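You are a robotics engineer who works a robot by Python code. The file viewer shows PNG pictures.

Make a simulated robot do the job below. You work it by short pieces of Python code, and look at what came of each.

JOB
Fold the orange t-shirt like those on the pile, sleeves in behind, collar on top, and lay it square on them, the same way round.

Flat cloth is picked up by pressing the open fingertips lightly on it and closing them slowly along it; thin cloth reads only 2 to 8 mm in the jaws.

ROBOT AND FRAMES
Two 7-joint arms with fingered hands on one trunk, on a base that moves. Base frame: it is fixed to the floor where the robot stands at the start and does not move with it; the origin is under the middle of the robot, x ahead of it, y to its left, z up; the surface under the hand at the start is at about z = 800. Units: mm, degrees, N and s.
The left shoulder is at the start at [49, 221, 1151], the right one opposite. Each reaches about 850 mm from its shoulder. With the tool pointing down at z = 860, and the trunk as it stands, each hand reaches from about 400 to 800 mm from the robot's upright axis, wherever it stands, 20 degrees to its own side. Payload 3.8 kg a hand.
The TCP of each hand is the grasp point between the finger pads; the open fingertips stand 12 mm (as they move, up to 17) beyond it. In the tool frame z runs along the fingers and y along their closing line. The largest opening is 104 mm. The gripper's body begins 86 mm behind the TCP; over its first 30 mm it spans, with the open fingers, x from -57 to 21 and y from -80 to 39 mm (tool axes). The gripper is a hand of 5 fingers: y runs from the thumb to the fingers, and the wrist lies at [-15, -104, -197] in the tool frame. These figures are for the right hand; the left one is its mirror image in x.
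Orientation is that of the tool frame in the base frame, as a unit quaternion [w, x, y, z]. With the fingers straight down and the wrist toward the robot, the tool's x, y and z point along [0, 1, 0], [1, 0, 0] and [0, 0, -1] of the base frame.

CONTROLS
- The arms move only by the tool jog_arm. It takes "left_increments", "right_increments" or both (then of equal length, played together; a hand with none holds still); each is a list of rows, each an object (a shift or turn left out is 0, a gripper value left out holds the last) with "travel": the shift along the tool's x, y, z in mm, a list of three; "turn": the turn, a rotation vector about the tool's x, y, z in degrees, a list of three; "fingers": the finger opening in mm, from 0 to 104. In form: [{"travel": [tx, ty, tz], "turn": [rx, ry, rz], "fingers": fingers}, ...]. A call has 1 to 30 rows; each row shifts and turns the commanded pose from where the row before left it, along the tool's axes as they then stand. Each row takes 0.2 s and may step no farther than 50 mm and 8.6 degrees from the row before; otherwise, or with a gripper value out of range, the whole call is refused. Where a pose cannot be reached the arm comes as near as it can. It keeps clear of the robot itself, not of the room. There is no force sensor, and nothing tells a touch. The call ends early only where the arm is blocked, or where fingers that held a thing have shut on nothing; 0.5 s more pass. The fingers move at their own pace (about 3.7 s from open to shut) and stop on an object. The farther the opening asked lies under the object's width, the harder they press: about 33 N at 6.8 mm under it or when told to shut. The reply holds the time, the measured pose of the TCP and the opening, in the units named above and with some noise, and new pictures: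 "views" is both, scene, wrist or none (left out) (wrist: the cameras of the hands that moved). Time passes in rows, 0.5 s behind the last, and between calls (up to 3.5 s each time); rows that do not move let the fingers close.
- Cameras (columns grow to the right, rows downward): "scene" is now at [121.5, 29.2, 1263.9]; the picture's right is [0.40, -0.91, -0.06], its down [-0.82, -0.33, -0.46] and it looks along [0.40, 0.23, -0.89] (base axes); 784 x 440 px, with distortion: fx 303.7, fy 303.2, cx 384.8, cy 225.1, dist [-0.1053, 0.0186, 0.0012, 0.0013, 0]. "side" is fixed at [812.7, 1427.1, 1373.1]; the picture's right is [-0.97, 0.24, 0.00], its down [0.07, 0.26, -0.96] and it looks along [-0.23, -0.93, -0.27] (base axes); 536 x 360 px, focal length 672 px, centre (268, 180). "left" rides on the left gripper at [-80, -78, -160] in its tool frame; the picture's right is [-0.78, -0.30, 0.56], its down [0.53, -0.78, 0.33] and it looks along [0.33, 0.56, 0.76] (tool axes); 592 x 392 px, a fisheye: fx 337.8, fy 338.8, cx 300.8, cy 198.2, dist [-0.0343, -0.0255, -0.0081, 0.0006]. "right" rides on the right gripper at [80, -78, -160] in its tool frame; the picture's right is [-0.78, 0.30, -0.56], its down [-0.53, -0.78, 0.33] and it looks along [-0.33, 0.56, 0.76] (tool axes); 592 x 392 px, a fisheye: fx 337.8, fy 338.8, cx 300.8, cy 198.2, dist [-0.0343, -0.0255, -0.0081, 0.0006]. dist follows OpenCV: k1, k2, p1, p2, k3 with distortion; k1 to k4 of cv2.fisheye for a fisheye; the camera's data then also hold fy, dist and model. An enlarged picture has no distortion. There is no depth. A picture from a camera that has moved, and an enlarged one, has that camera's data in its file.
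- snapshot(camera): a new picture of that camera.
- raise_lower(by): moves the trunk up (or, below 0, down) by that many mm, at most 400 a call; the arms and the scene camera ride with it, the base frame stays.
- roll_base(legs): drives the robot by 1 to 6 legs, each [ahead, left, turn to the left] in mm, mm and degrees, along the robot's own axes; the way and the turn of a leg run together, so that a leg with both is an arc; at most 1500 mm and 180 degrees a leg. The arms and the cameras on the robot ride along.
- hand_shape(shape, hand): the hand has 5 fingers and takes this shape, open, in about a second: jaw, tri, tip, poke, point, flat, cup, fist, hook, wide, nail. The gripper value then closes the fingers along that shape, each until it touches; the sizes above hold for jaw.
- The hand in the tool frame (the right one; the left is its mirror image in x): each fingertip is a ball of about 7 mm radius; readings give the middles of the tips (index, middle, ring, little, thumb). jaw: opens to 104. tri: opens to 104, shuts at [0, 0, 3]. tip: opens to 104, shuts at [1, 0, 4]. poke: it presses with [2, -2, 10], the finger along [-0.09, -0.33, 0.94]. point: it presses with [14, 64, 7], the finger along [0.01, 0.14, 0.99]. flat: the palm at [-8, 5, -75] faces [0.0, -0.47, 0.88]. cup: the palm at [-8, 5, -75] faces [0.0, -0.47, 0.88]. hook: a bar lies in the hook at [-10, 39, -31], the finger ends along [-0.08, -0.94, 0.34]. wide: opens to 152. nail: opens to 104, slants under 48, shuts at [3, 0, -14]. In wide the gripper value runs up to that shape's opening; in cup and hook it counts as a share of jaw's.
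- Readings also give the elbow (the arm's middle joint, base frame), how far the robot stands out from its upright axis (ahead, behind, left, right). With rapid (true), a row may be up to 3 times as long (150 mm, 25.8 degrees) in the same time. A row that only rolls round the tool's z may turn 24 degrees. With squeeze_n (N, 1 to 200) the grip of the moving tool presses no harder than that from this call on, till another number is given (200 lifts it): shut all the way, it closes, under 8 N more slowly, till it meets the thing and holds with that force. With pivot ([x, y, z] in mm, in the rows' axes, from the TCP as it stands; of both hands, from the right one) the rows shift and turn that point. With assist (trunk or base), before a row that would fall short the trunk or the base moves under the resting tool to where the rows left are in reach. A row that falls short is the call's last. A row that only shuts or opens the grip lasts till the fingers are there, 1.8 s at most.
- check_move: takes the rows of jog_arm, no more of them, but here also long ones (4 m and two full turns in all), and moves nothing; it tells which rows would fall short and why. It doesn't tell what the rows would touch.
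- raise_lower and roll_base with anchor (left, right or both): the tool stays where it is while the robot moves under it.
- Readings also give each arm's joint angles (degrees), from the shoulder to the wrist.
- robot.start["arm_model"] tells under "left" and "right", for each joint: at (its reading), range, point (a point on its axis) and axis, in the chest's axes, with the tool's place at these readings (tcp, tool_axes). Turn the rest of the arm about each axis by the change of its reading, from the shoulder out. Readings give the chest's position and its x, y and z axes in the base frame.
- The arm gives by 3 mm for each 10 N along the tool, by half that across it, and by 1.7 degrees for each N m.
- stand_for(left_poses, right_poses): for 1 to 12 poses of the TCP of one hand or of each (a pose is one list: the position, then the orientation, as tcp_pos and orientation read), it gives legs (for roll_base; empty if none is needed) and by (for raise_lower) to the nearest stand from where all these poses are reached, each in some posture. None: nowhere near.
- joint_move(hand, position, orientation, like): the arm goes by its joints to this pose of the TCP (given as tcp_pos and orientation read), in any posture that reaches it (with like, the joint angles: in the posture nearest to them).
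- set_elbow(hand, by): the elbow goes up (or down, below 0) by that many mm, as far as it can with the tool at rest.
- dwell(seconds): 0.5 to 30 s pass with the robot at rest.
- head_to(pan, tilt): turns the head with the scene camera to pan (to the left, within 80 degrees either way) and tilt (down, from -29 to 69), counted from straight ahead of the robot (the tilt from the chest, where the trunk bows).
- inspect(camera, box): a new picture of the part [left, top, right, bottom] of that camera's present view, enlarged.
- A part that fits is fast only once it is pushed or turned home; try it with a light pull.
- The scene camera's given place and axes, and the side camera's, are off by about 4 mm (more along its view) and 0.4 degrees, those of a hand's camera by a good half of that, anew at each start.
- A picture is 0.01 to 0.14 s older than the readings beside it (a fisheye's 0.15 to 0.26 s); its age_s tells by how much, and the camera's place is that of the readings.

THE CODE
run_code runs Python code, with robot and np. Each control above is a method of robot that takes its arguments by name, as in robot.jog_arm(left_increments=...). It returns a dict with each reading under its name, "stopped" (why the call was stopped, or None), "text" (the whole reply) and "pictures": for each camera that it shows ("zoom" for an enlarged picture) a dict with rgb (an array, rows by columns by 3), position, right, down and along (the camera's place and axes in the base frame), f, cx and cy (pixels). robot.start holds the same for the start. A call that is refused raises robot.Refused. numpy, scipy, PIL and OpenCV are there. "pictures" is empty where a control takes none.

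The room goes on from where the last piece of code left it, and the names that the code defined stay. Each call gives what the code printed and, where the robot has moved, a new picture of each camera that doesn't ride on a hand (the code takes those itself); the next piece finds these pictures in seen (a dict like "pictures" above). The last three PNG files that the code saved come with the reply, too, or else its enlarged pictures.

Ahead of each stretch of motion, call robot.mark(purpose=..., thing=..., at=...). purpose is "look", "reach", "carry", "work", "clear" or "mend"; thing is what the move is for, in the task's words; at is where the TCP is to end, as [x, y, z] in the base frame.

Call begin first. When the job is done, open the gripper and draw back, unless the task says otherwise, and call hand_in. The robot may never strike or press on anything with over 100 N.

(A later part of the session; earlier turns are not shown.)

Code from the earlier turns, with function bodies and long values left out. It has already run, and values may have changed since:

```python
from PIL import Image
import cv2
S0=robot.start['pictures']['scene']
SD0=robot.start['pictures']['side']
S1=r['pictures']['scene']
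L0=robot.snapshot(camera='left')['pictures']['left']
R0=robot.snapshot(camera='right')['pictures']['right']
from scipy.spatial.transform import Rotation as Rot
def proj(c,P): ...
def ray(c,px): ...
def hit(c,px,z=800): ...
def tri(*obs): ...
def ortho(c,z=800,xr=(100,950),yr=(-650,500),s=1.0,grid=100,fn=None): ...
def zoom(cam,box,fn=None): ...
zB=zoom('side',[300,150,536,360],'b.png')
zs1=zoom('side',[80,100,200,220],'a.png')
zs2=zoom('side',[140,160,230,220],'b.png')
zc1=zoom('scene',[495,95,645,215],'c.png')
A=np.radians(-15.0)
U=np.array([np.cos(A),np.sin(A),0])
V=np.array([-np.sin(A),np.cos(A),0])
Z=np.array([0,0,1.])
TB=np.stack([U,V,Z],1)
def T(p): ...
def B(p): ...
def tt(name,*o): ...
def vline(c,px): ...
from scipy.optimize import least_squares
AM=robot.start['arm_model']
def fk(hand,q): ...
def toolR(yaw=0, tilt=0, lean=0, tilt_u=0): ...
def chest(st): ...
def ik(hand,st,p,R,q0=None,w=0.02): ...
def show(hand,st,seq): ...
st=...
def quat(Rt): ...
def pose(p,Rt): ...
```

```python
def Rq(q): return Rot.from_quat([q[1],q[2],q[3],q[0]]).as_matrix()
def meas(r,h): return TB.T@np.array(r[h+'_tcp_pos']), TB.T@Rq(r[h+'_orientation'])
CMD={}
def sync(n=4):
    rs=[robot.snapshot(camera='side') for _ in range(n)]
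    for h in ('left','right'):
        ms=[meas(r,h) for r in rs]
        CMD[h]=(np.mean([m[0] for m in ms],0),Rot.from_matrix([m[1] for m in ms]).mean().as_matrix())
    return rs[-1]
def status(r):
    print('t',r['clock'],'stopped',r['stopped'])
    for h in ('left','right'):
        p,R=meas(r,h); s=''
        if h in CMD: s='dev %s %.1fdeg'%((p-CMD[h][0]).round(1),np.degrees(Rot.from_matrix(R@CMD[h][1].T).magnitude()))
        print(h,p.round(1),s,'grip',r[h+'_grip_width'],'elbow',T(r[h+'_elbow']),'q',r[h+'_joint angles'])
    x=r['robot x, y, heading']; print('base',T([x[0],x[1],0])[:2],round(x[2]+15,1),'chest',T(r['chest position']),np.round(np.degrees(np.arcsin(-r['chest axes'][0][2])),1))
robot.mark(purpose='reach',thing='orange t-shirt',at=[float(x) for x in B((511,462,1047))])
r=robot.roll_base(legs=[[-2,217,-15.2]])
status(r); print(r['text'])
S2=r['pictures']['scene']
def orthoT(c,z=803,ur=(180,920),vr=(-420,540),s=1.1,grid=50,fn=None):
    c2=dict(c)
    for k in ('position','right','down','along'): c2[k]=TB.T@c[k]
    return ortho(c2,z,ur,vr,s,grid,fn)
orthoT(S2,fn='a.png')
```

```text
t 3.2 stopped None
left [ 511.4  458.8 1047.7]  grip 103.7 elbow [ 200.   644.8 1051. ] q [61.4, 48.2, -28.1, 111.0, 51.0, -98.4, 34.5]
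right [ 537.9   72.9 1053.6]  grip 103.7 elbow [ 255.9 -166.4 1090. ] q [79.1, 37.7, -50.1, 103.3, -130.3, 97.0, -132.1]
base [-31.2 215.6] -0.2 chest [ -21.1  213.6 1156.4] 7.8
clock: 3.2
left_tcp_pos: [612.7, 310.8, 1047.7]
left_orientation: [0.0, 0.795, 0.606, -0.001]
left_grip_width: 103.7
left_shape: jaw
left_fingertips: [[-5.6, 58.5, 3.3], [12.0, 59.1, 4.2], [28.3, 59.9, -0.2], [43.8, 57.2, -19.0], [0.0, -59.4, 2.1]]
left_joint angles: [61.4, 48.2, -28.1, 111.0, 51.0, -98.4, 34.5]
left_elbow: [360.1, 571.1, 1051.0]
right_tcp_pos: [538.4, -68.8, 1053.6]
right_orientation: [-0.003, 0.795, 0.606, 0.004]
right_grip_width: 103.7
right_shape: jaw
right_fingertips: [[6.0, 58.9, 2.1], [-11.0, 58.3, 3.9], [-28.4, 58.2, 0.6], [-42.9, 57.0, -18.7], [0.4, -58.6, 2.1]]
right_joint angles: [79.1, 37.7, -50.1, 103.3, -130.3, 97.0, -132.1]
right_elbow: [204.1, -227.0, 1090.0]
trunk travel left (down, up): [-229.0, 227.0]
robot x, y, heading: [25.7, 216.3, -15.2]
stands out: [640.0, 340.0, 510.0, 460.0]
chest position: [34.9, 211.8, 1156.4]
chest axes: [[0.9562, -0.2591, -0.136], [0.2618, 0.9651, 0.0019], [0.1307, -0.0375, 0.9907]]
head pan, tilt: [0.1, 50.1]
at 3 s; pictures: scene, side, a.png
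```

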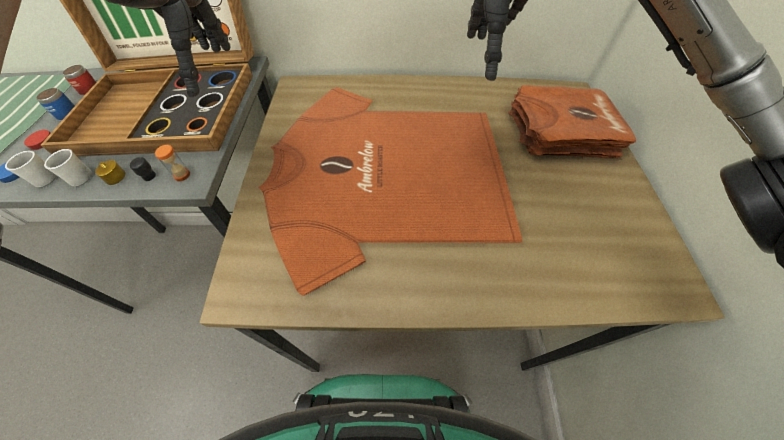

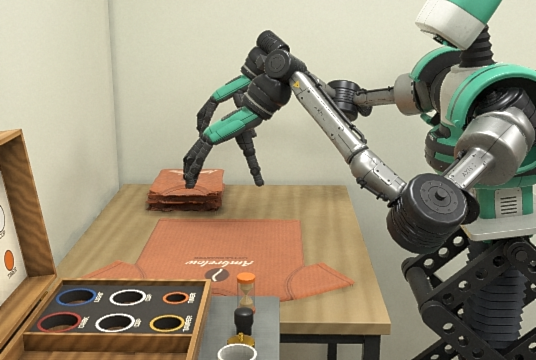

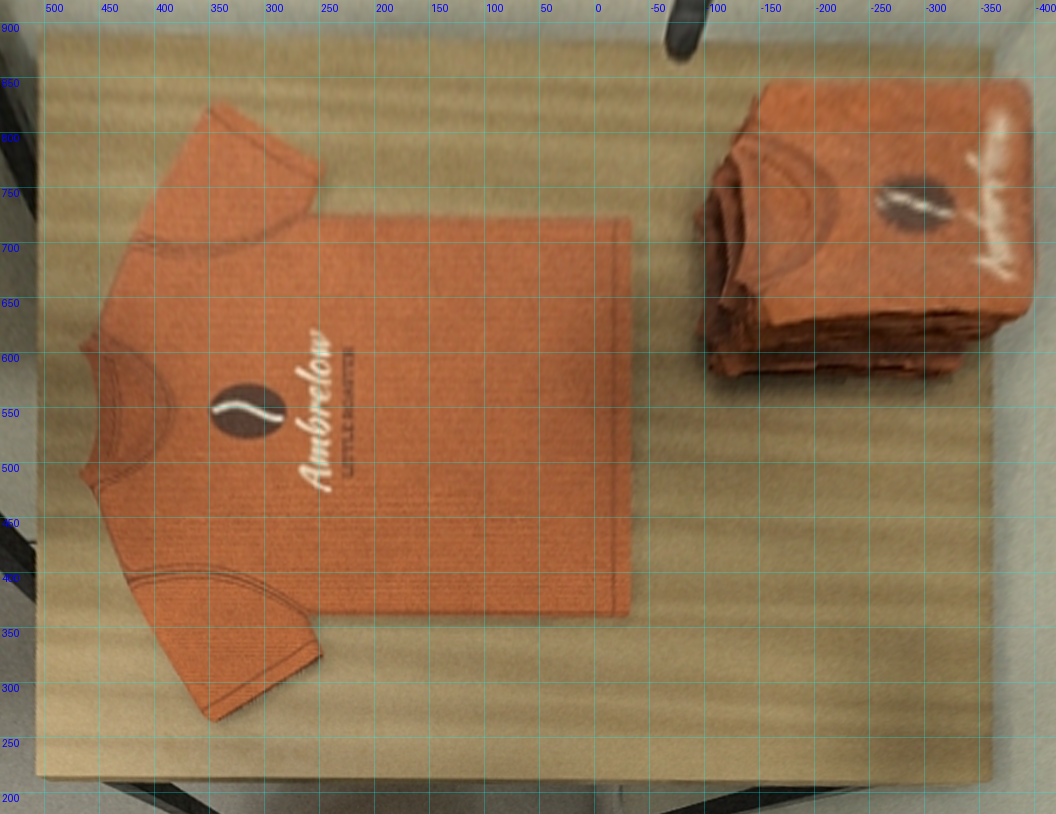

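```python
from scipy.spatial.transform import Slerp
def rows_from(h,poses,fing=None):
    p,R=CMD[h]; out=[]
    for i,(p2,R2) in enumerate(poses):
        row={'travel':[float(x) for x in R.T@(np.asarray(p2,float)-p)],'turn':[float(x) for x in np.degrees(Rot.from_matrix(R.T@R2).as_rotvec())]}
        if fing is not None:
            f=fing[i] if hasattr(fing,'__len__') else fing
            if f is not None: row['fingers']=float(f)
        out.append(row); p,R=np.asarray(p2,float),R2
    return out
def seg(a,b,n,ease=True):
    t=np.arange(1,n+1)/n
    if ease: t=0.5*t+0.5*(t*t*(3-2*t))
    sl=Slerp([0,1],Rot.from_matrix([a[1],b[1]]))
    return [(np.asarray(a[0],float)*(1-s)+np.asarray(b[0],float)*s,sl(min(s,1)).as_matrix()) for s in t]
LOG=[]
def go(L=None,R=None,fl=None,fr=None,check=False,**kw):
    a={}
    if L is not None: a['left_increments']=rows_from('left',L,fl)
    if R is not None: a['right_increments']=rows_from('right',R,fr)
    if check:
        r=robot.check_move(**a); print(r['text']); return r
    r=robot.jog_arm(**a,**kw)
    if L is not None: CMD['left']=(np.asarray(L[-1][0],float),L[-1][1])
    if R is not None: CMD['right']=(np.asarray(R[-1][0],float),R[-1][1])
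    status(r); LOG.append(r); return r
def mark(purpose,thing,p): robot.mark(purpose=purpose,thing=thing,at=[float(x) for x in B(p)])
def snap(cam,fn=None):
    c=robot.snapshot(camera=cam)['pictures'][cam]
    if fn: Image.fromarray(c['rgb']).save(fn)
    return c
sync(6)
PL=np.array([446,415,838.]);PR=np.array([446,-10,838.])
L=seg(CMD['left'],(PL,toolR()),9);R=seg(CMD['right'],(PR,toolR()),9)
c=go(L,R,56,56,check=True)
if 'every row' in c['text']:
    mark('reach','orange t-shirt',PR)
    r=go(L,R,56,56); print(r['left_fingertips'],r['right_fingertips'])
    L1=snap('left','a.png');R1=snap('right','b.png')
```

```text
Traceback (most recent call last):
  File "code10", line 33, in <module>
    sync(6)
    ~~~~^^^
  File "code9", line 8, in sync
    ms=[meas(r,h) for r in rs]
        ~~~~^^^^^
  File "code9", line 3, in meas
    def meas(r,h): return TB.T@np.array(r[h+'_tcp_pos']), TB.T@Rq(r[h+'_orientation'])
                                        ~^^^^^^^^^^^^^^
KeyError: 'left_tcp_pos'
at 3 s; pictures: none, as the robot has not moved
```

```python
def sync(r):
    for h in ('left','right'): CMD[h]=meas(r,h)
sync(r)
PL=np.array([446,415,838.]);PR=np.array([446,-10,838.])
L=seg(CMD['left'],(PL,toolR()),9);R=seg(CMD['right'],(PR,toolR()),9)
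c=go(L,R,56,56,check=True)
if 'every row' in c['text']:
    mark('reach','orange t-shirt',PR)
    r=go(L,R,56,56); print(r['left_fingertips'],r['right_fingertips'])
    L1=snap('left','a.png');R1=snap('right','b.png')
```

```text
every row is in reach
left fingertips at the last pose, as now bent (base frame): [[593.0, 266.0, 835.0], [598.0, 282.0, 834.0], [604.0, 298.0, 838.0], [605.0, 314.0, 857.0], [482.0, 302.0, 836.0]]
right fingertips at the last pose, as now bent (base frame): [[486.0, -133.0, 836.0], [483.0, -150.0, 835.0], [478.0, -166.0, 839.0], [472.0, -180.0, 858.0], [372.0, -109.0, 837.0]]
t 5.4 stopped None
left [445.7 416.3 837.1] dev [-0.3  1.3 -0.9] 0.6deg grip 54.9 elbow [109.5 661.7 985.1] q [28.7, 53.6, -35.1, 124.5, 29.5, -76.4, 49.3]
right [446.4  -8.5 838.3] dev [0.4 1.5 0.3] 0.2deg grip 54.9 elbow [ 117.1 -263.7 1055.1] q [47.0, 66.8, -56.1, 124.3, -143.9, 66.9, -121.3]
base [-31.1 216.1] -0.2 chest [ -20.6  216.1 1156.3] 7.8
[[-5.9, 34.8, 4.3], [11.3, 35.0, 3.5], [26.7, 36.2, -0.3], [42.6, 37.5, -11.7], [-0.4, -35.2, 3.0]] [[6.1, 33.9, 3.9], [-10.8, 34.7, 4.7], [-26.9, 36.3, 0.0], [-42.1, 38.0, -12.4], [0.4, -35.1, 3.6]]
at 5 s; pictures: scene, side, a.png, b.png
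```

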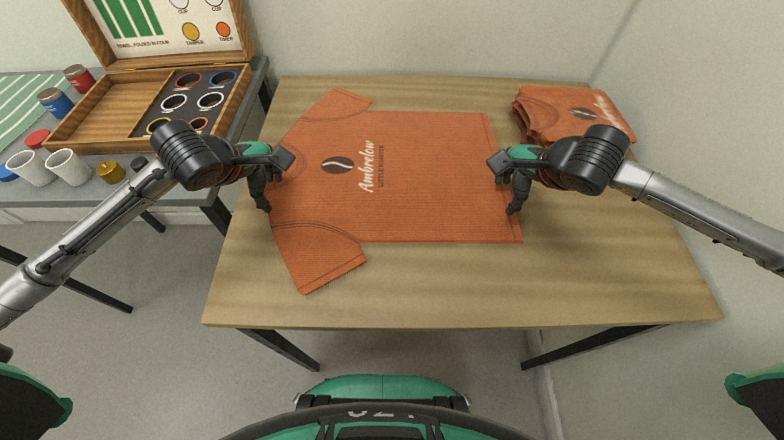

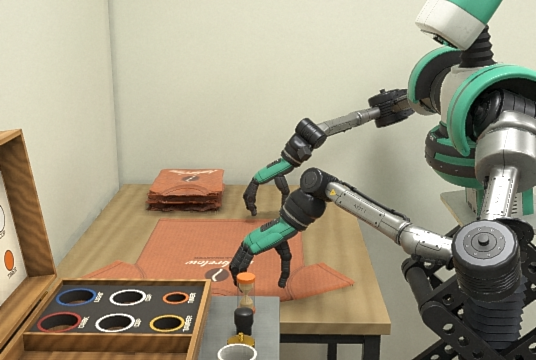

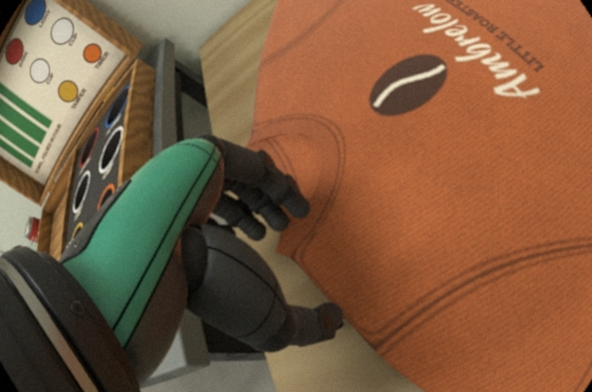

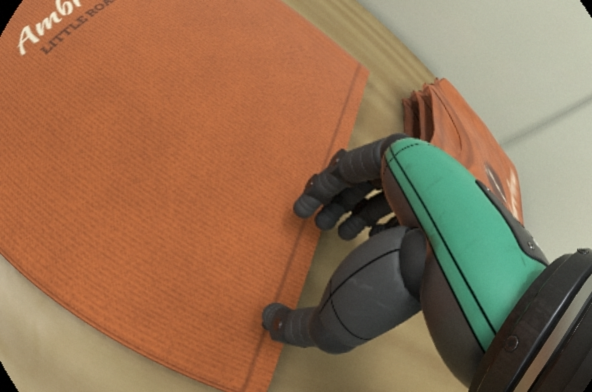

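```python
def gray_ortho(c,z,ur,vr,s=2):
    return np.array(orthoT(c,z,ur,vr,s,grid=0).convert('L'),np.float32)
def hp(a): return cv2.GaussianBlur(a,(0,0),1.5)-cv2.GaussianBlur(a,(0,0),12)
def shift(c1,c2,z,ur,vr):
    a=hp(gray_ortho(c1,z,ur,vr));b=hp(gray_ortho(c2,z,ur,vr))
    m=40; res=cv2.matchTemplate(b,a[m:-m,m:-m],cv2.TM_CCOEFF_NORMED); _,mx,_,loc=cv2.minMaxLoc(res)
    return (m-loc[1])/2,(m-loc[0])/2,round(mx,2)
for z in (794,798,802,806,810):
    print(z,'L0-L1',shift(L0,L1,z,(450,640),(200,380)),'L1-S2',shift(L1,S2,z,(450,640),(200,380)),'L1-R1',shift(L1,R1,z,(450,640),(190,300)),'R0-R1',shift(R0,R1,z,(450,640),(190,300)),'R0-L0',shift(R0,L0,z,(450,640),(200,380)),'S1-S2',shift(S1,S2,z,(450,640),(200,380)))
orthoT(L1,803,(340,640),(250,520),2.5,25,'a.png');orthoT(R1,803,(340,760),(-100,200),2,25,'b.png')
```

```text
794 L0-L1 (-1.0, -3.0, 0.96) L1-S2 (6.5, 14.5, 0.9) L1-R1 (5.0, 20.0, 0.48) R0-R1 (8.5, 0.5, 0.5) R0-L0 (4.0, -17.0, 0.9) S1-S2 (1.0, -4.5, 0.97)
798 L0-L1 (-3.0, -1.5, 0.96) L1-S2 (6.0, 12.5, 0.9) L1-R1 (5.5, 15.5, 0.49) R0-R1 (6.0, -1.0, 0.51) R0-L0 (3.0, -15.0, 0.9) S1-S2 (1.0, -2.5, 0.97)
802 L0-L1 (-5.5, -0.5, 0.94) L1-S2 (6.0, 10.5, 0.88) L1-R1 (5.5, 10.0, 0.48) R0-R1 (3.0, -3.0, 0.52) R0-L0 (2.0, -13.0, 0.9) S1-S2 (0.5, -1.5, 0.96)
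806 L0-L1 (-7.5, 1.0, 0.9) L1-S2 (5.5, 8.5, 0.84) L1-R1 (5.0, 4.0, 0.47) R0-R1 (0.5, -5.0, 0.52) R0-L0 (1.0, -11.0, 0.89) S1-S2 (0.5, 0.5, 0.97)
810 L0-L1 (-9.5, 2.5, 0.83) L1-S2 (5.5, 6.5, 0.79) L1-R1 (5.0, -2.0, 0.45) R0-R1 (-2.5, -7.0, 0.5) R0-L0 (0.5, -8.5, 0.89) S1-S2 (0.5, 2.0, 0.97)
at 5 s; pictures: a.png, b.png
```

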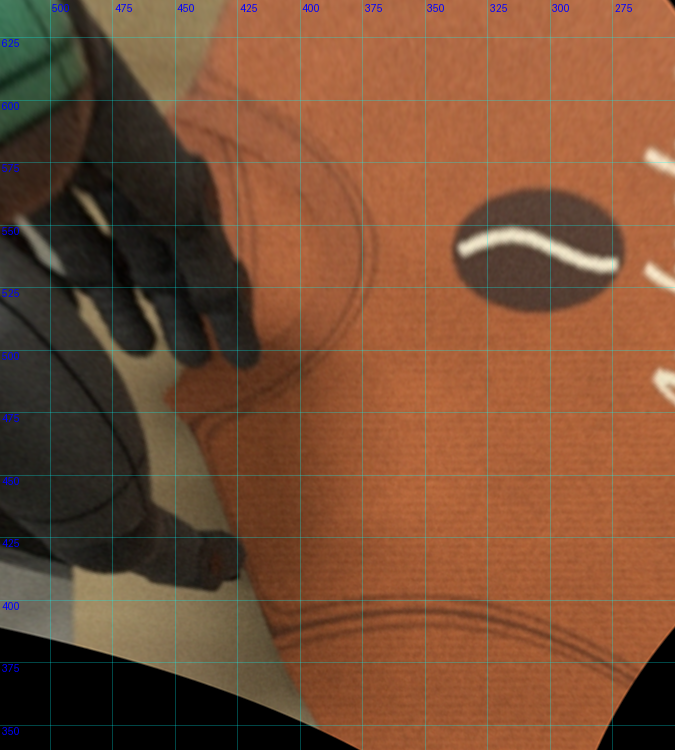

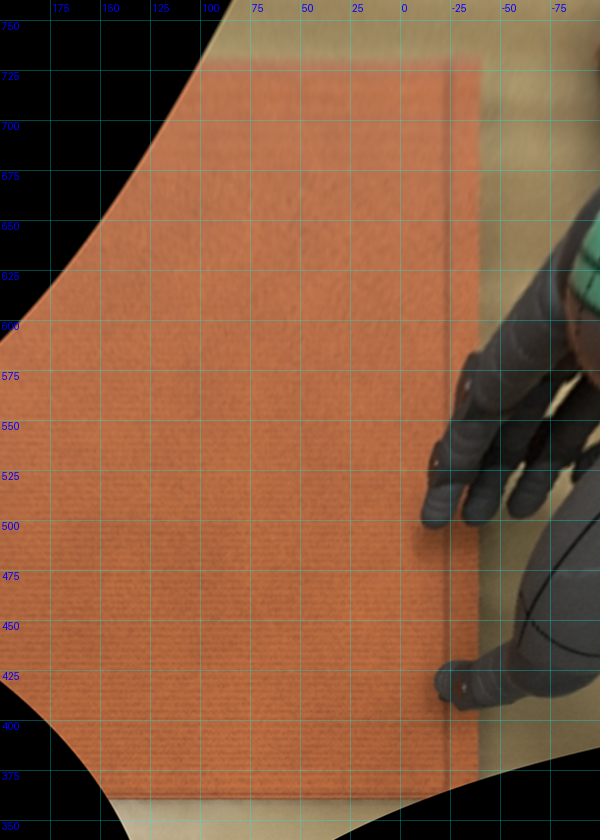

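```python
PL=np.array([443,402,814.]);PR=np.array([446,-13,814.])
mark('reach','orange t-shirt',PR)
r=go(seg(CMD['left'],(PL,toolR()),4),seg(CMD['right'],(PR,toolR()),4)); print(r['left_fingertips'],r['right_fingertips'])
PL[2]=PR[2]=810
r=go([(PL.copy(),toolR())],[(PR.copy(),toolR())]); print(r['left_fingertips'],r['right_fingertips'])
L2=snap('left');R2=snap('right')
zoom('left',[220,160,400,370],'a.png');zoom('right',[210,160,390,370],'b.png');zoom('side',[220,190,340,310],'c.png')
```

```text
t 6.8 stopped None
left [443.2 404.1 814. ] dev [0.2 2.1 0. ] 0.6deg grip 54.9 elbow [110.3 654.8 976.2] q [28.4, 51.9, -38.6, 123.0, 25.6, -74.8, 51.2]
right [446.6 -11.3 815.3] dev [0.6 1.7 1.3] 0.2deg grip 55.1 elbow [ 114.9 -262.2 1048. ] q [45.1, 66.2, -57.4, 122.4, -146.8, 64.1, -120.5]
base [-31.1 216.1] -0.2 chest [ -20.6  216.3 1155.8] 7.9
[[-5.9, 34.8, 4.3], [11.3, 35.0, 3.5], [26.7, 36.2, -0.3], [42.6, 37.5, -11.7], [-0.4, -35.2, 3.0]] [[6.1, 33.9, 3.9], [-10.8, 34.7, 4.7], [-26.9, 36.3, 0.0], [-42.1, 38.0, -12.4], [0.4, -36.0, 3.3]]
t 7.5 stopped None
left [443.5 404.6 811.9] dev [0.5 2.6 1.9] 0.6deg grip 55.3 elbow [109.2 654.3 976.1] q [28.1, 51.8, -38.7, 122.8, 25.1, -74.2, 51.3]
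right [447.  -11.  815.3] dev [1.  2.  5.3] 0.4deg grip 56.3 elbow [ 115.6 -261.9 1047.9] q [45.0, 66.0, -57.4, 122.2, -147.0, 64.1, -120.5]
base [-31.1 216.1] -0.2 chest [ -21.6  216.3 1156. ] 7.8
[[-5.9, 34.8, 4.3], [11.3, 35.0, 3.5], [26.7, 36.2, -0.3], [42.6, 37.5, -11.7], [-0.4, -35.2, 3.0]] [[5.4, 34.7, 4.1], [-10.8, 34.7, 4.7], [-26.9, 36.3, 0.0], [-42.1, 38.0, -12.4], [0.4, -36.0, 3.3]]
at 8 s; pictures: scene, side, a.png, b.png, c.png
```

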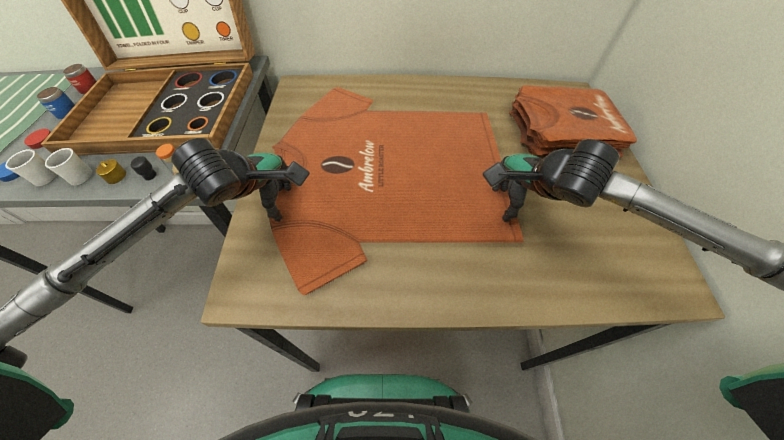

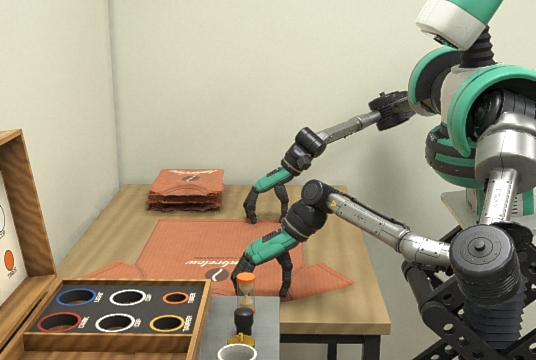

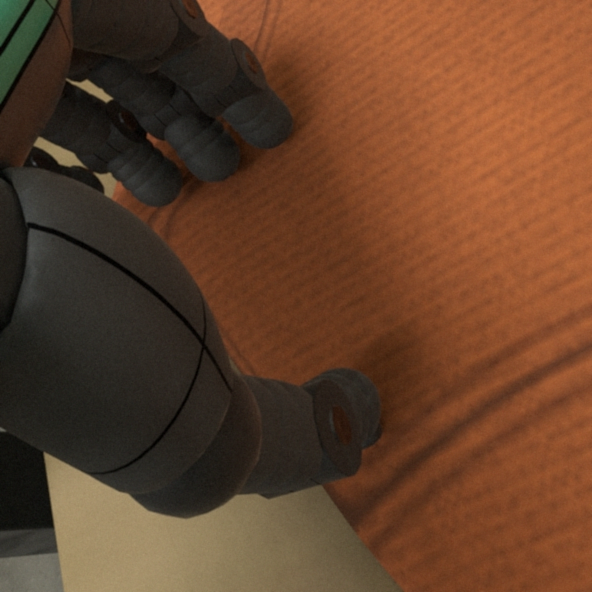

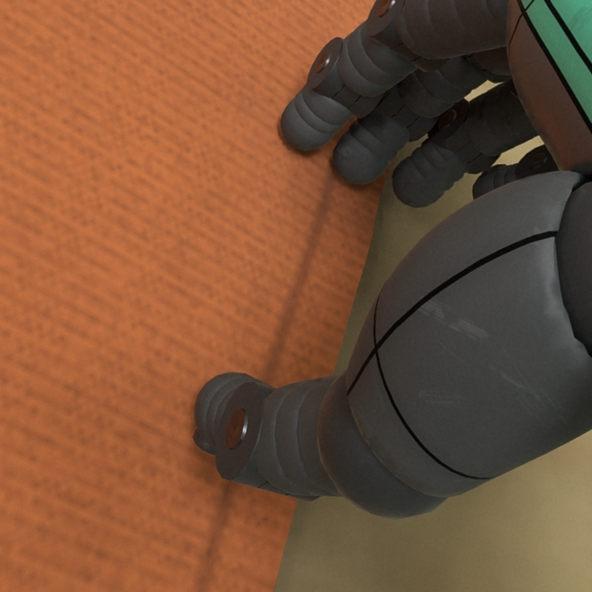

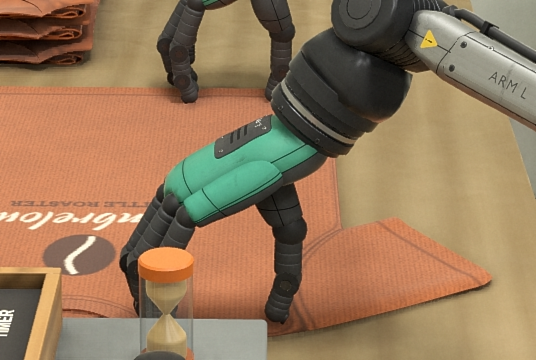

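```python
PL[2]=809.7;PR[2]=812.5
f=list(np.linspace(52,0,12))+[0,0]
mark('reach','orange t-shirt',PR)
r=go([(PL.copy(),toolR())]*len(f),[(PR.copy(),toolR())]*len(f),f,f); print(r['left_fingertips'],r['right_fingertips'])
L3=snap('left','a.png');R3=snap('right','b.png');zoom('side',[200,180,370,310],'c.png')
```

```text
t 11.8 stopped None
left [443.2 404.8 812.1] dev [0.2 2.8 2.4] 0.4deg grip 7.4 elbow [109.3 654.6 975. ] q [28.1, 51.7, -38.8, 123.0, 24.7, -74.7, 51.6]
right [445.7  -9.9 815. ] dev [-0.3  3.1  2.5] 0.4deg grip 4.3 elbow [ 114.9 -262.2 1048. ] q [44.9, 66.2, -57.4, 122.5, -147.1, 64.1, -120.3]
base [-28.1 214.3] -0.1 chest [ -21.5  216.2 1155.9] 7.8
[[-12.3, 15.4, 4.1], [10.0, 6.8, -0.1], [27.7, 7.2, -0.4], [42.1, 9.1, -12.2], [-5.4, 2.5, -3.7]] [[6.1, 12.5, 4.1], [-12.7, 7.6, 3.5], [-27.5, 5.0, 1.1], [-43.0, 5.6, -12.0], [0.1, -1.4, -0.6]]
at 12 s; pictures: scene, side, a.png, b.png, c.png
```

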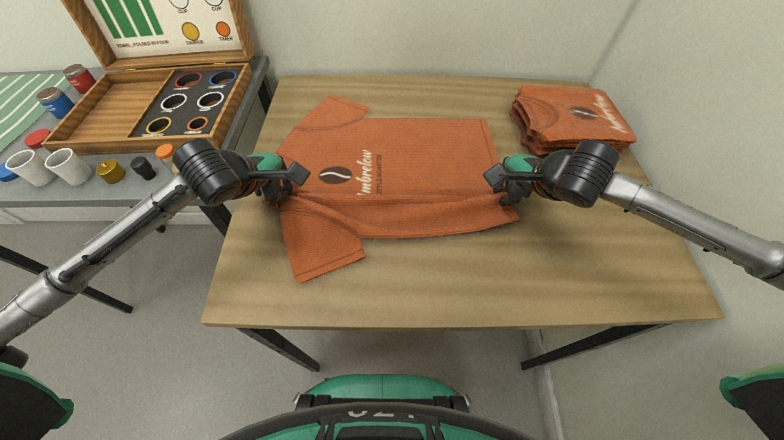

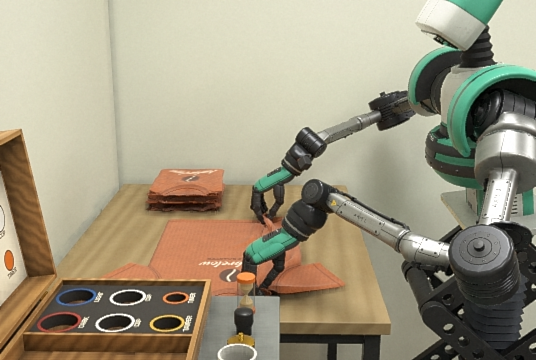

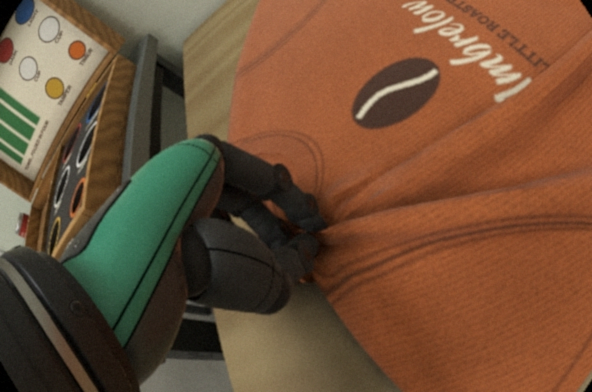

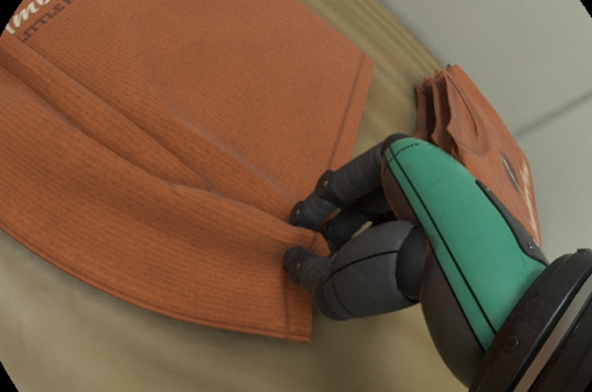

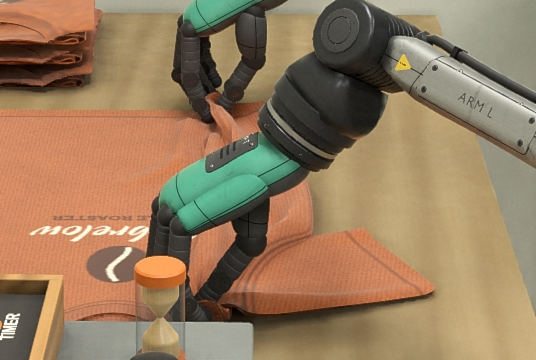

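```python
mark('work','orange t-shirt',(470,-15,960))
r=go(seg(CMD['left'],((467,404,960),toolR(0,12)),8),seg(CMD['right'],((470,-15,960),toolR(0,12)),8)); print(r['left_fingertips'],r['right_fingertips'])
L4=snap('left','a.png');R4=snap('right','b.png');zoom('side',[150,130,390,310],'c.png')
```

```text
t 14.6 stopped None
left [466.9 406.4 959.8] dev [-0.1  2.4 -0.2] 0.2deg grip 5.6 elbow [ 138.2  662.3 1005. ] q [39.0, 53.5, -30.7, 132.5, 30.3, -84.4, 50.6]
right [469.9 -12.9 960.7] dev [-0.1  2.1  0.7] 0.1deg grip 2.9 elbow [ 113.8 -275.  1086.9] q [54.6, 71.3, -47.9, 131.6, -140.0, 70.7, -121.3]
base [-28.1 214.2] -0.1 chest [ -20.5  216.  1156.3] 7.8
[[-6.4, 15.5, 3.0], [11.8, 6.2, 2.4], [27.3, 5.4, 0.3], [42.4, 8.0, -11.5], [-0.4, 4.8, -3.1]] [[7.8, 11.2, 3.9], [-11.6, 7.2, 3.6], [-27.1, 3.1, 1.8], [-41.7, 4.2, -11.4], [1.8, -1.7, -0.2]]
at 15 s; pictures: scene, side, a.png, b.png, c.png
```

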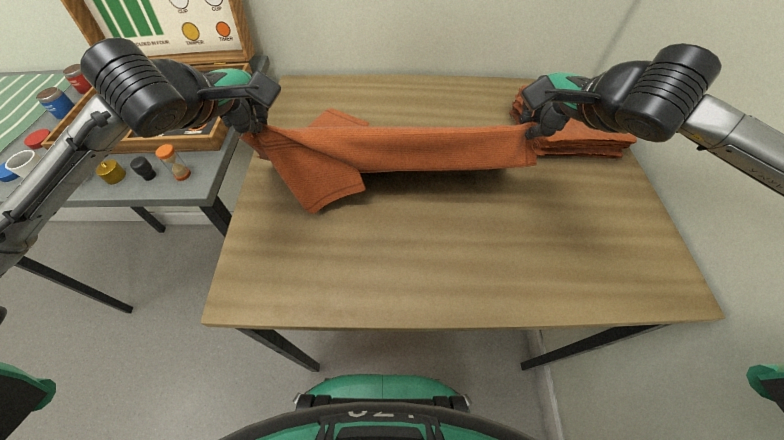

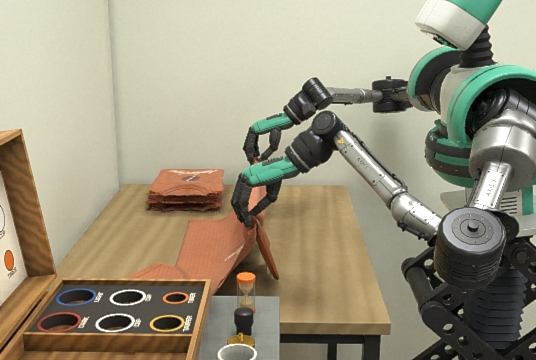

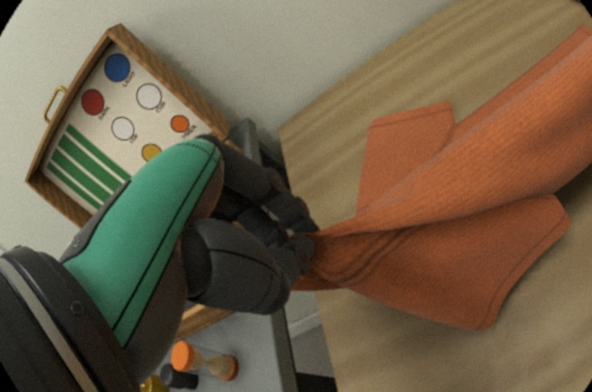

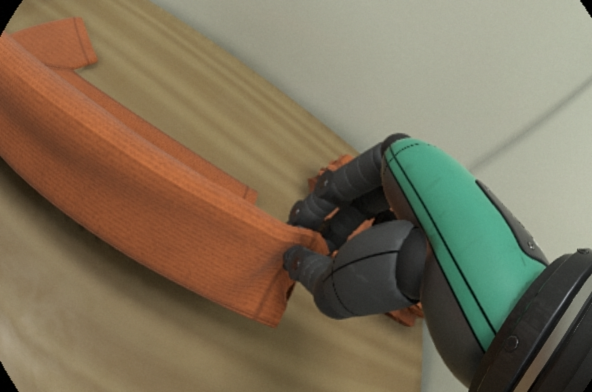

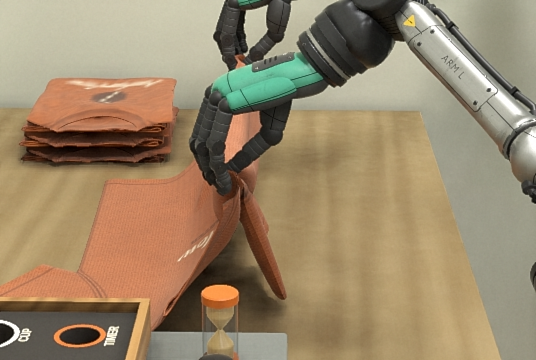

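```python
zoom('right',[220,190,360,340],'a.png');zoom('scene',[470,100,580,180],'b.png');zoom('scene',[220,95,400,225],'c.png')
```

```text
at 15 s; pictures: a.png, b.png, c.png
```

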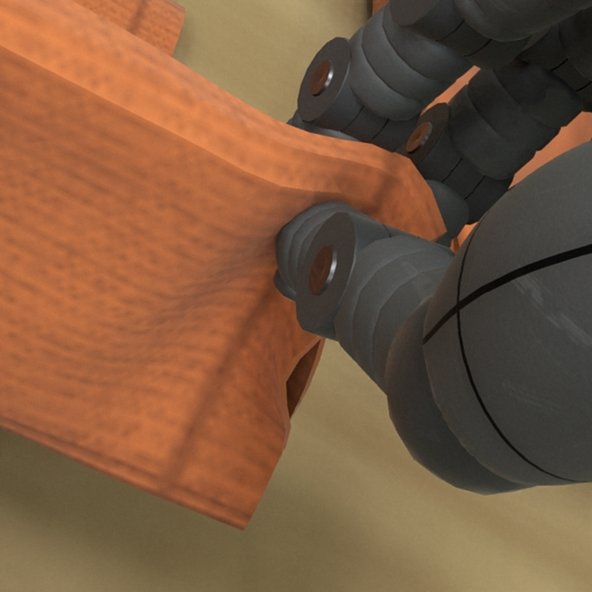

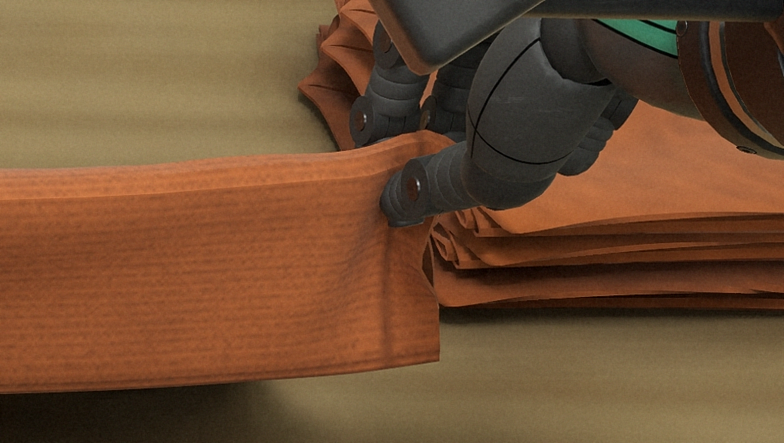

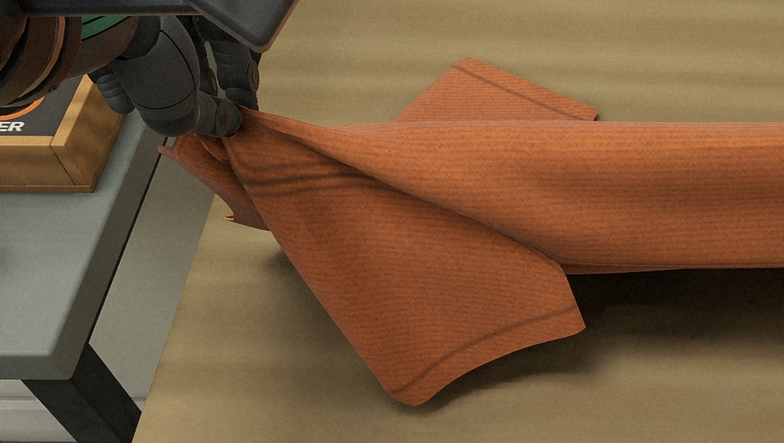

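```python
L=seg(CMD['left'],((477,405,1180),toolR(0,30)),11);R=seg(CMD['right'],((480,-16,1180),toolR(0,30)),11)
c=go(L,R,check=True)
if 'every row' in c['text']:
    mark('work','orange t-shirt',(480,-16,1180))
    r=go(L,R); print(r['left_fingertips'],r['right_fingertips'])
    L5=snap('left','a.png');R5=snap('right','b.png');zoom('side',[110,60,410,310],'c.png')
```

```text
every row is in reach
left fingertips at the last pose, as now bent (base frame): [[580.0, 260.0, 1185.0], [575.0, 280.0, 1181.0], [578.0, 295.0, 1183.0], [578.0, 310.0, 1194.0], [569.0, 268.0, 1185.0]]
right fingertips at the last pose, as now bent (base frame): [[474.0, -133.0, 1183.0], [464.0, -151.0, 1182.0], [456.0, -165.0, 1182.0], [447.0, -178.0, 1194.0], [460.0, -136.0, 1180.0]]
t 18.6 stopped None
left [ 476.6  407.1 1179.6] dev [-0.4  2.1 -0.4] 0.3deg grip 5.6 elbow [ 210.1  641.1 1063.9] q [65.7, 47.0, -24.0, 132.5, 36.9, -97.5, 44.8]
right [ 479.4  -14.1 1181.2] dev [-0.6  1.9  1.2] 0.1deg grip 0.5 elbow [ 147.  -266.9 1124.1] q [75.0, 66.8, -35.0, 131.5, -130.4, 82.4, -128.5]
base [-28.1 214.2] -0.1 chest [ -20.9  215.9 1157.1] 7.8
[[-6.4, 15.5, 3.0], [11.8, 6.2, 2.4], [27.3, 5.4, 0.3], [42.4, 8.0, -11.5], [-0.4, 4.8, -3.1]] [[7.3, 12.2, 4.6], [-12.1, 6.1, 3.7], [-27.1, 3.1, 1.8], [-41.7, 3.8, -12.4], [1.6, 0.1, -0.1]]
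at 19 s; pictures: scene, side, a.png, b.png, c.png
```

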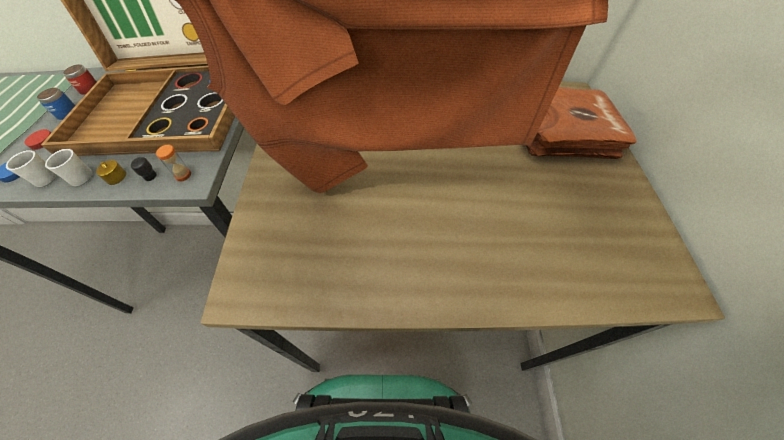

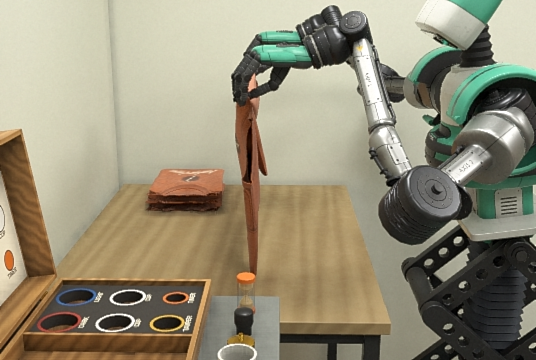

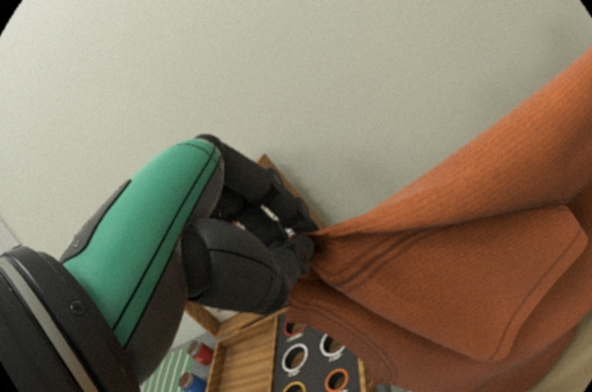

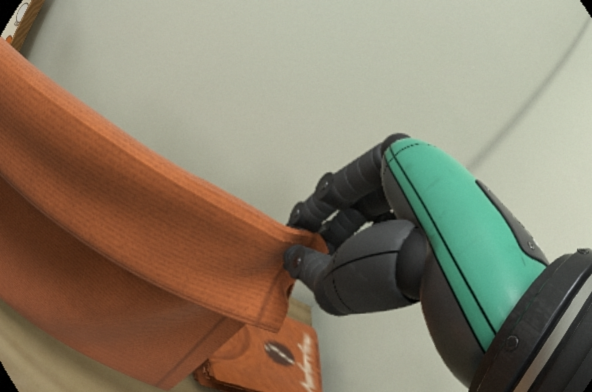

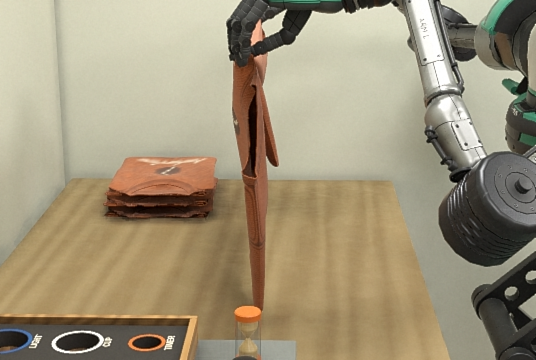

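```python
S5=seen['scene'];SD5=seen['side']
def hitu(c,px,u):
    d=TB.T@ray(c,px);p=TB.T@c['position']; return (p+d*(u-p[0])/d[0]).round(1)
def hitv(c,px,v):
    d=TB.T@ray(c,px);p=TB.T@c['position']; return (p+d*(v-p[1])/d[1]).round(1)
for n,px in dict(sleevetip=(320,193),sleevelow=(367,167),armpit=(358,151),hemcorner=(529,144),mid=(450,148),nearhem=(606,21),neararmpit=(350,29),nearsl=(283,105),nearsl2=(358,64)).items():
    print(n,[hitu(S5,px,u) for u in (470,485,500)])
print(hitv(SD5,(253,271),350),hitv(SD5,(266,174),340))
tt('far hem corner',(S5,(529,144)),(R5,(169,389)))
tt('near hem corner',(S5,(606,21)),(R5,(278,332)))
tt('near sleeve tip',(S5,(283,105)),(L5,(492,362)))
tt('near sleeve low',(S5,(358,64)),(L5,(587,241)))
print(hitu(R5,(169,389),485),hitu(R5,(278,332),470))
zoom('scene',[180,0,640,220],'a.png')
```

```text
sleevetip [array([470. , 341.7, 804.9]), array([485. , 346.9, 785.9]), array([500. , 352. , 766.8])]
sleevelow [array([470. , 246.2, 877.5]), array([485. , 247.5, 861.5]), array([500. , 248.7, 845.4])]
armpit [array([470. , 259.2, 915.9]), array([485. , 261. , 901.4]), array([500. , 262.8, 886.9])]
hemcorner [array([470. , -19.4, 934.7]), array([485. , -29.1, 921. ]), array([500. , -38.7, 907.3])]
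mid [array([470. , 108.9, 922.9]), array([485. , 104.6, 908.7]), array([500. , 100.2, 894.5])]
nearhem [array([ 470. ,  -39. , 1129.1]), array([ 485. ,  -49.4, 1123.4]), array([ 500. ,  -59.8, 1117.6])]
neararmpit [array([ 470. ,  255.1, 1109.6]), array([ 485. ,  256.8, 1103. ]), array([ 500. ,  258.4, 1096.5])]
nearsl [array([ 470. ,  359.5, 1007.6]), array([485. , 365.4, 996.9]), array([500. , 371.3, 986.2])]
nearsl2 [array([ 470. ,  248.8, 1066.3]), array([ 485. ,  250.1, 1058. ]), array([ 500. ,  251.5, 1049.6])]
[468.4 350.  833.9] [ 442.5  340.  1031.8]
far hem corner [ 473.8 -169.6  905.3] [501.6 -41.2 905.3] [1.3, 1.3]
near hem corner [ 443.7 -160.2 1129. ] [ 470.   -39.9 1129. ] [0.7, 0.7]
near sleeve tip [ 513.5  221.5 1030.2] [ 438.7  346.9 1030.2] [0.4, 0.4]
near sleeve low [ 499.   120.7 1078.3] [ 450.8  245.7 1078.3] [1.7, 1.7]
[485.  -32.  940.3] [ 470.   -40.8 1128.7]
at 19 s; pictures: a.png
```

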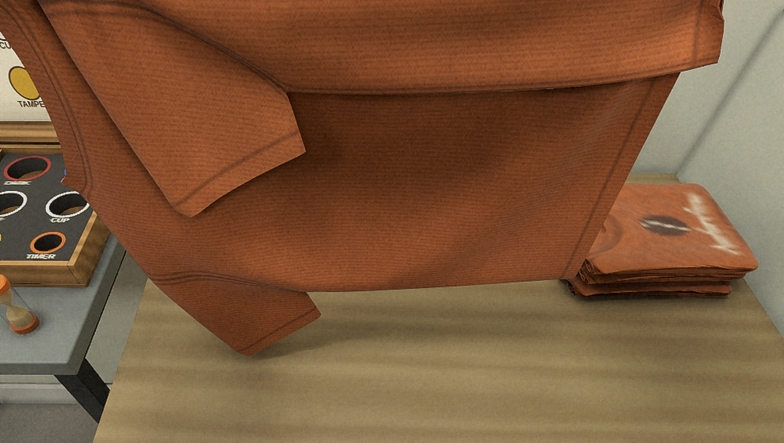

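```python
from scipy.interpolate import PchipInterpolator as PC
def curve(way,n,ease=True):
    # way: list of (p,R); smooth path by arc length
    P=np.array([w[0] for w in way],float); d=np.r_[0,np.cumsum(np.linalg.norm(np.diff(P,axis=0),axis=1)+1e-3)]; d/=d[-1]
    t=np.arange(1,n+1)/n
    if ease: t=0.5*t+0.5*(t*t*(3-2*t))
    t=np.clip(t,0,1); f=PC(d,P); sl=Slerp(d,Rot.from_matrix([w[1] for w in way]))
    return [(f(s),sl(s).as_matrix()) for s in t]
way=[(525,1162),(610,1078),(690,995)]
L=curve([CMD['left']]+[((u-3,405,z),toolR(0,30)) for u,z in way],16);R=curve([CMD['right']]+[((u,-16,z),toolR(0,30)) for u,z in way],16)
c=go(L,R,check=True)
if 'every row' in c['text']:
    mark('work','orange t-shirt',(690,-16,995))
    r=go(L,R); print(r['left_fingertips'],r['right_fingertips'])
    L6=snap('left','a.png');R6=snap('right','b.png');zoom('side',[80,110,340,310],'c.png')
```

```text
every row is in reach
left fingertips at the last pose, as now bent (base frame): [[783.0, 205.0, 999.0], [778.0, 225.0, 996.0], [781.0, 240.0, 998.0], [781.0, 256.0, 1009.0], [772.0, 214.0, 1000.0]]
right fingertips at the last pose, as now bent (base frame): [[677.0, -189.0, 997.0], [666.0, -206.0, 996.0], [659.0, -220.0, 996.0], [650.0, -233.0, 1008.0], [663.0, -191.0, 996.0]]
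t 22.9 stopped None
left [687.2 406.7 994.5] dev [ 0.2  1.7 -0.5] 0.3deg grip 5.6 elbow [ 229.5  581.2 1005. ] q [57.9, 33.2, -39.0, 90.3, 15.7, -56.3, 39.4]
right [689.8 -14.4 995.2] dev [-0.2  1.6  0.2] 0.2deg grip 0.5 elbow [ 220.8 -190.2 1047.9] q [66.5, 43.7, -52.1, 89.1, -156.6, 50.1, -133.3]
base [-28.1 214.2] -0.1 chest [ -20.6  216.  1156.2] 7.9
[[-6.4, 15.5, 3.0], [11.8, 6.2, 2.4], [27.3, 5.4, 0.3], [42.4, 8.0, -11.5], [-0.4, 4.8, -3.1]] [[7.3, 12.2, 4.6], [-12.1, 6.1, 3.7], [-27.1, 3.1, 1.8], [-41.7, 3.8, -12.4], [1.6, 0.1, -0.1]]
at 23 s; pictures: scene, side, a.png, b.png, c.png
```

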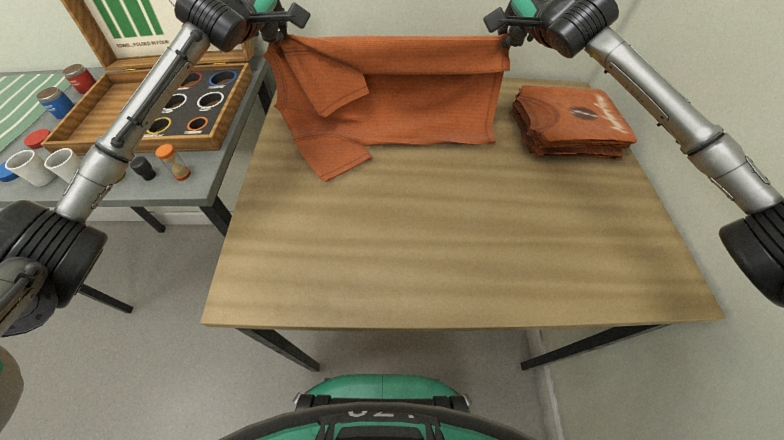

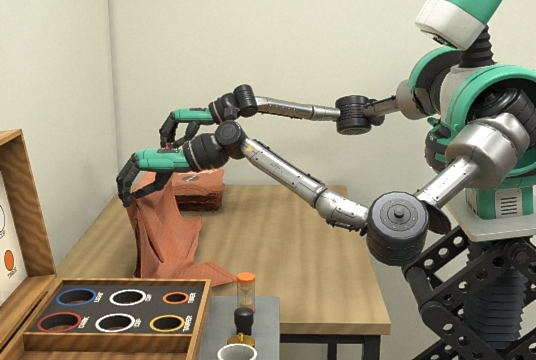

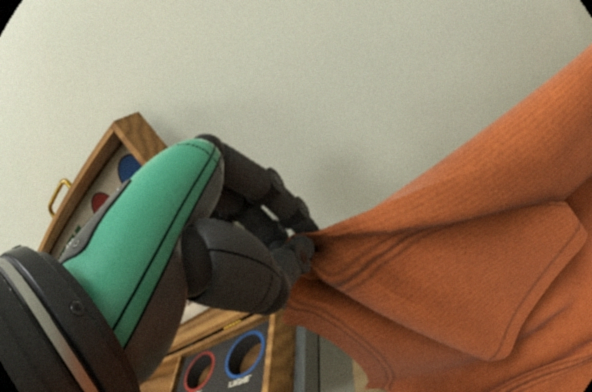

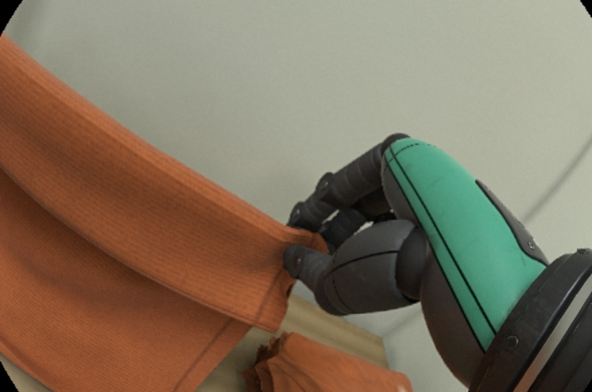

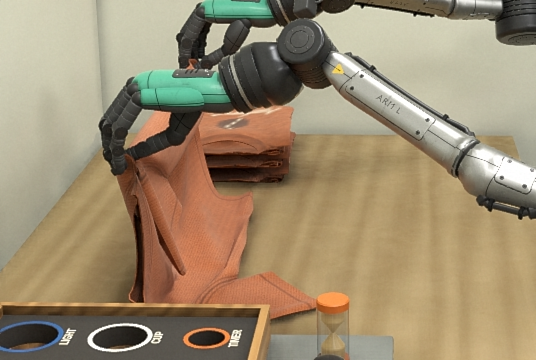

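```python
S6=seen['scene'];SD6=seen['side']
orthoT(S6,804,(420,800),(-120,520),1.6,50,'a.png'); zoom('scene',[250,10,530,200],'b.png'); zoom('side',[120,190,240,300],'c.png')
```

```text
at 23 s; pictures: a.png, b.png, c.png
```

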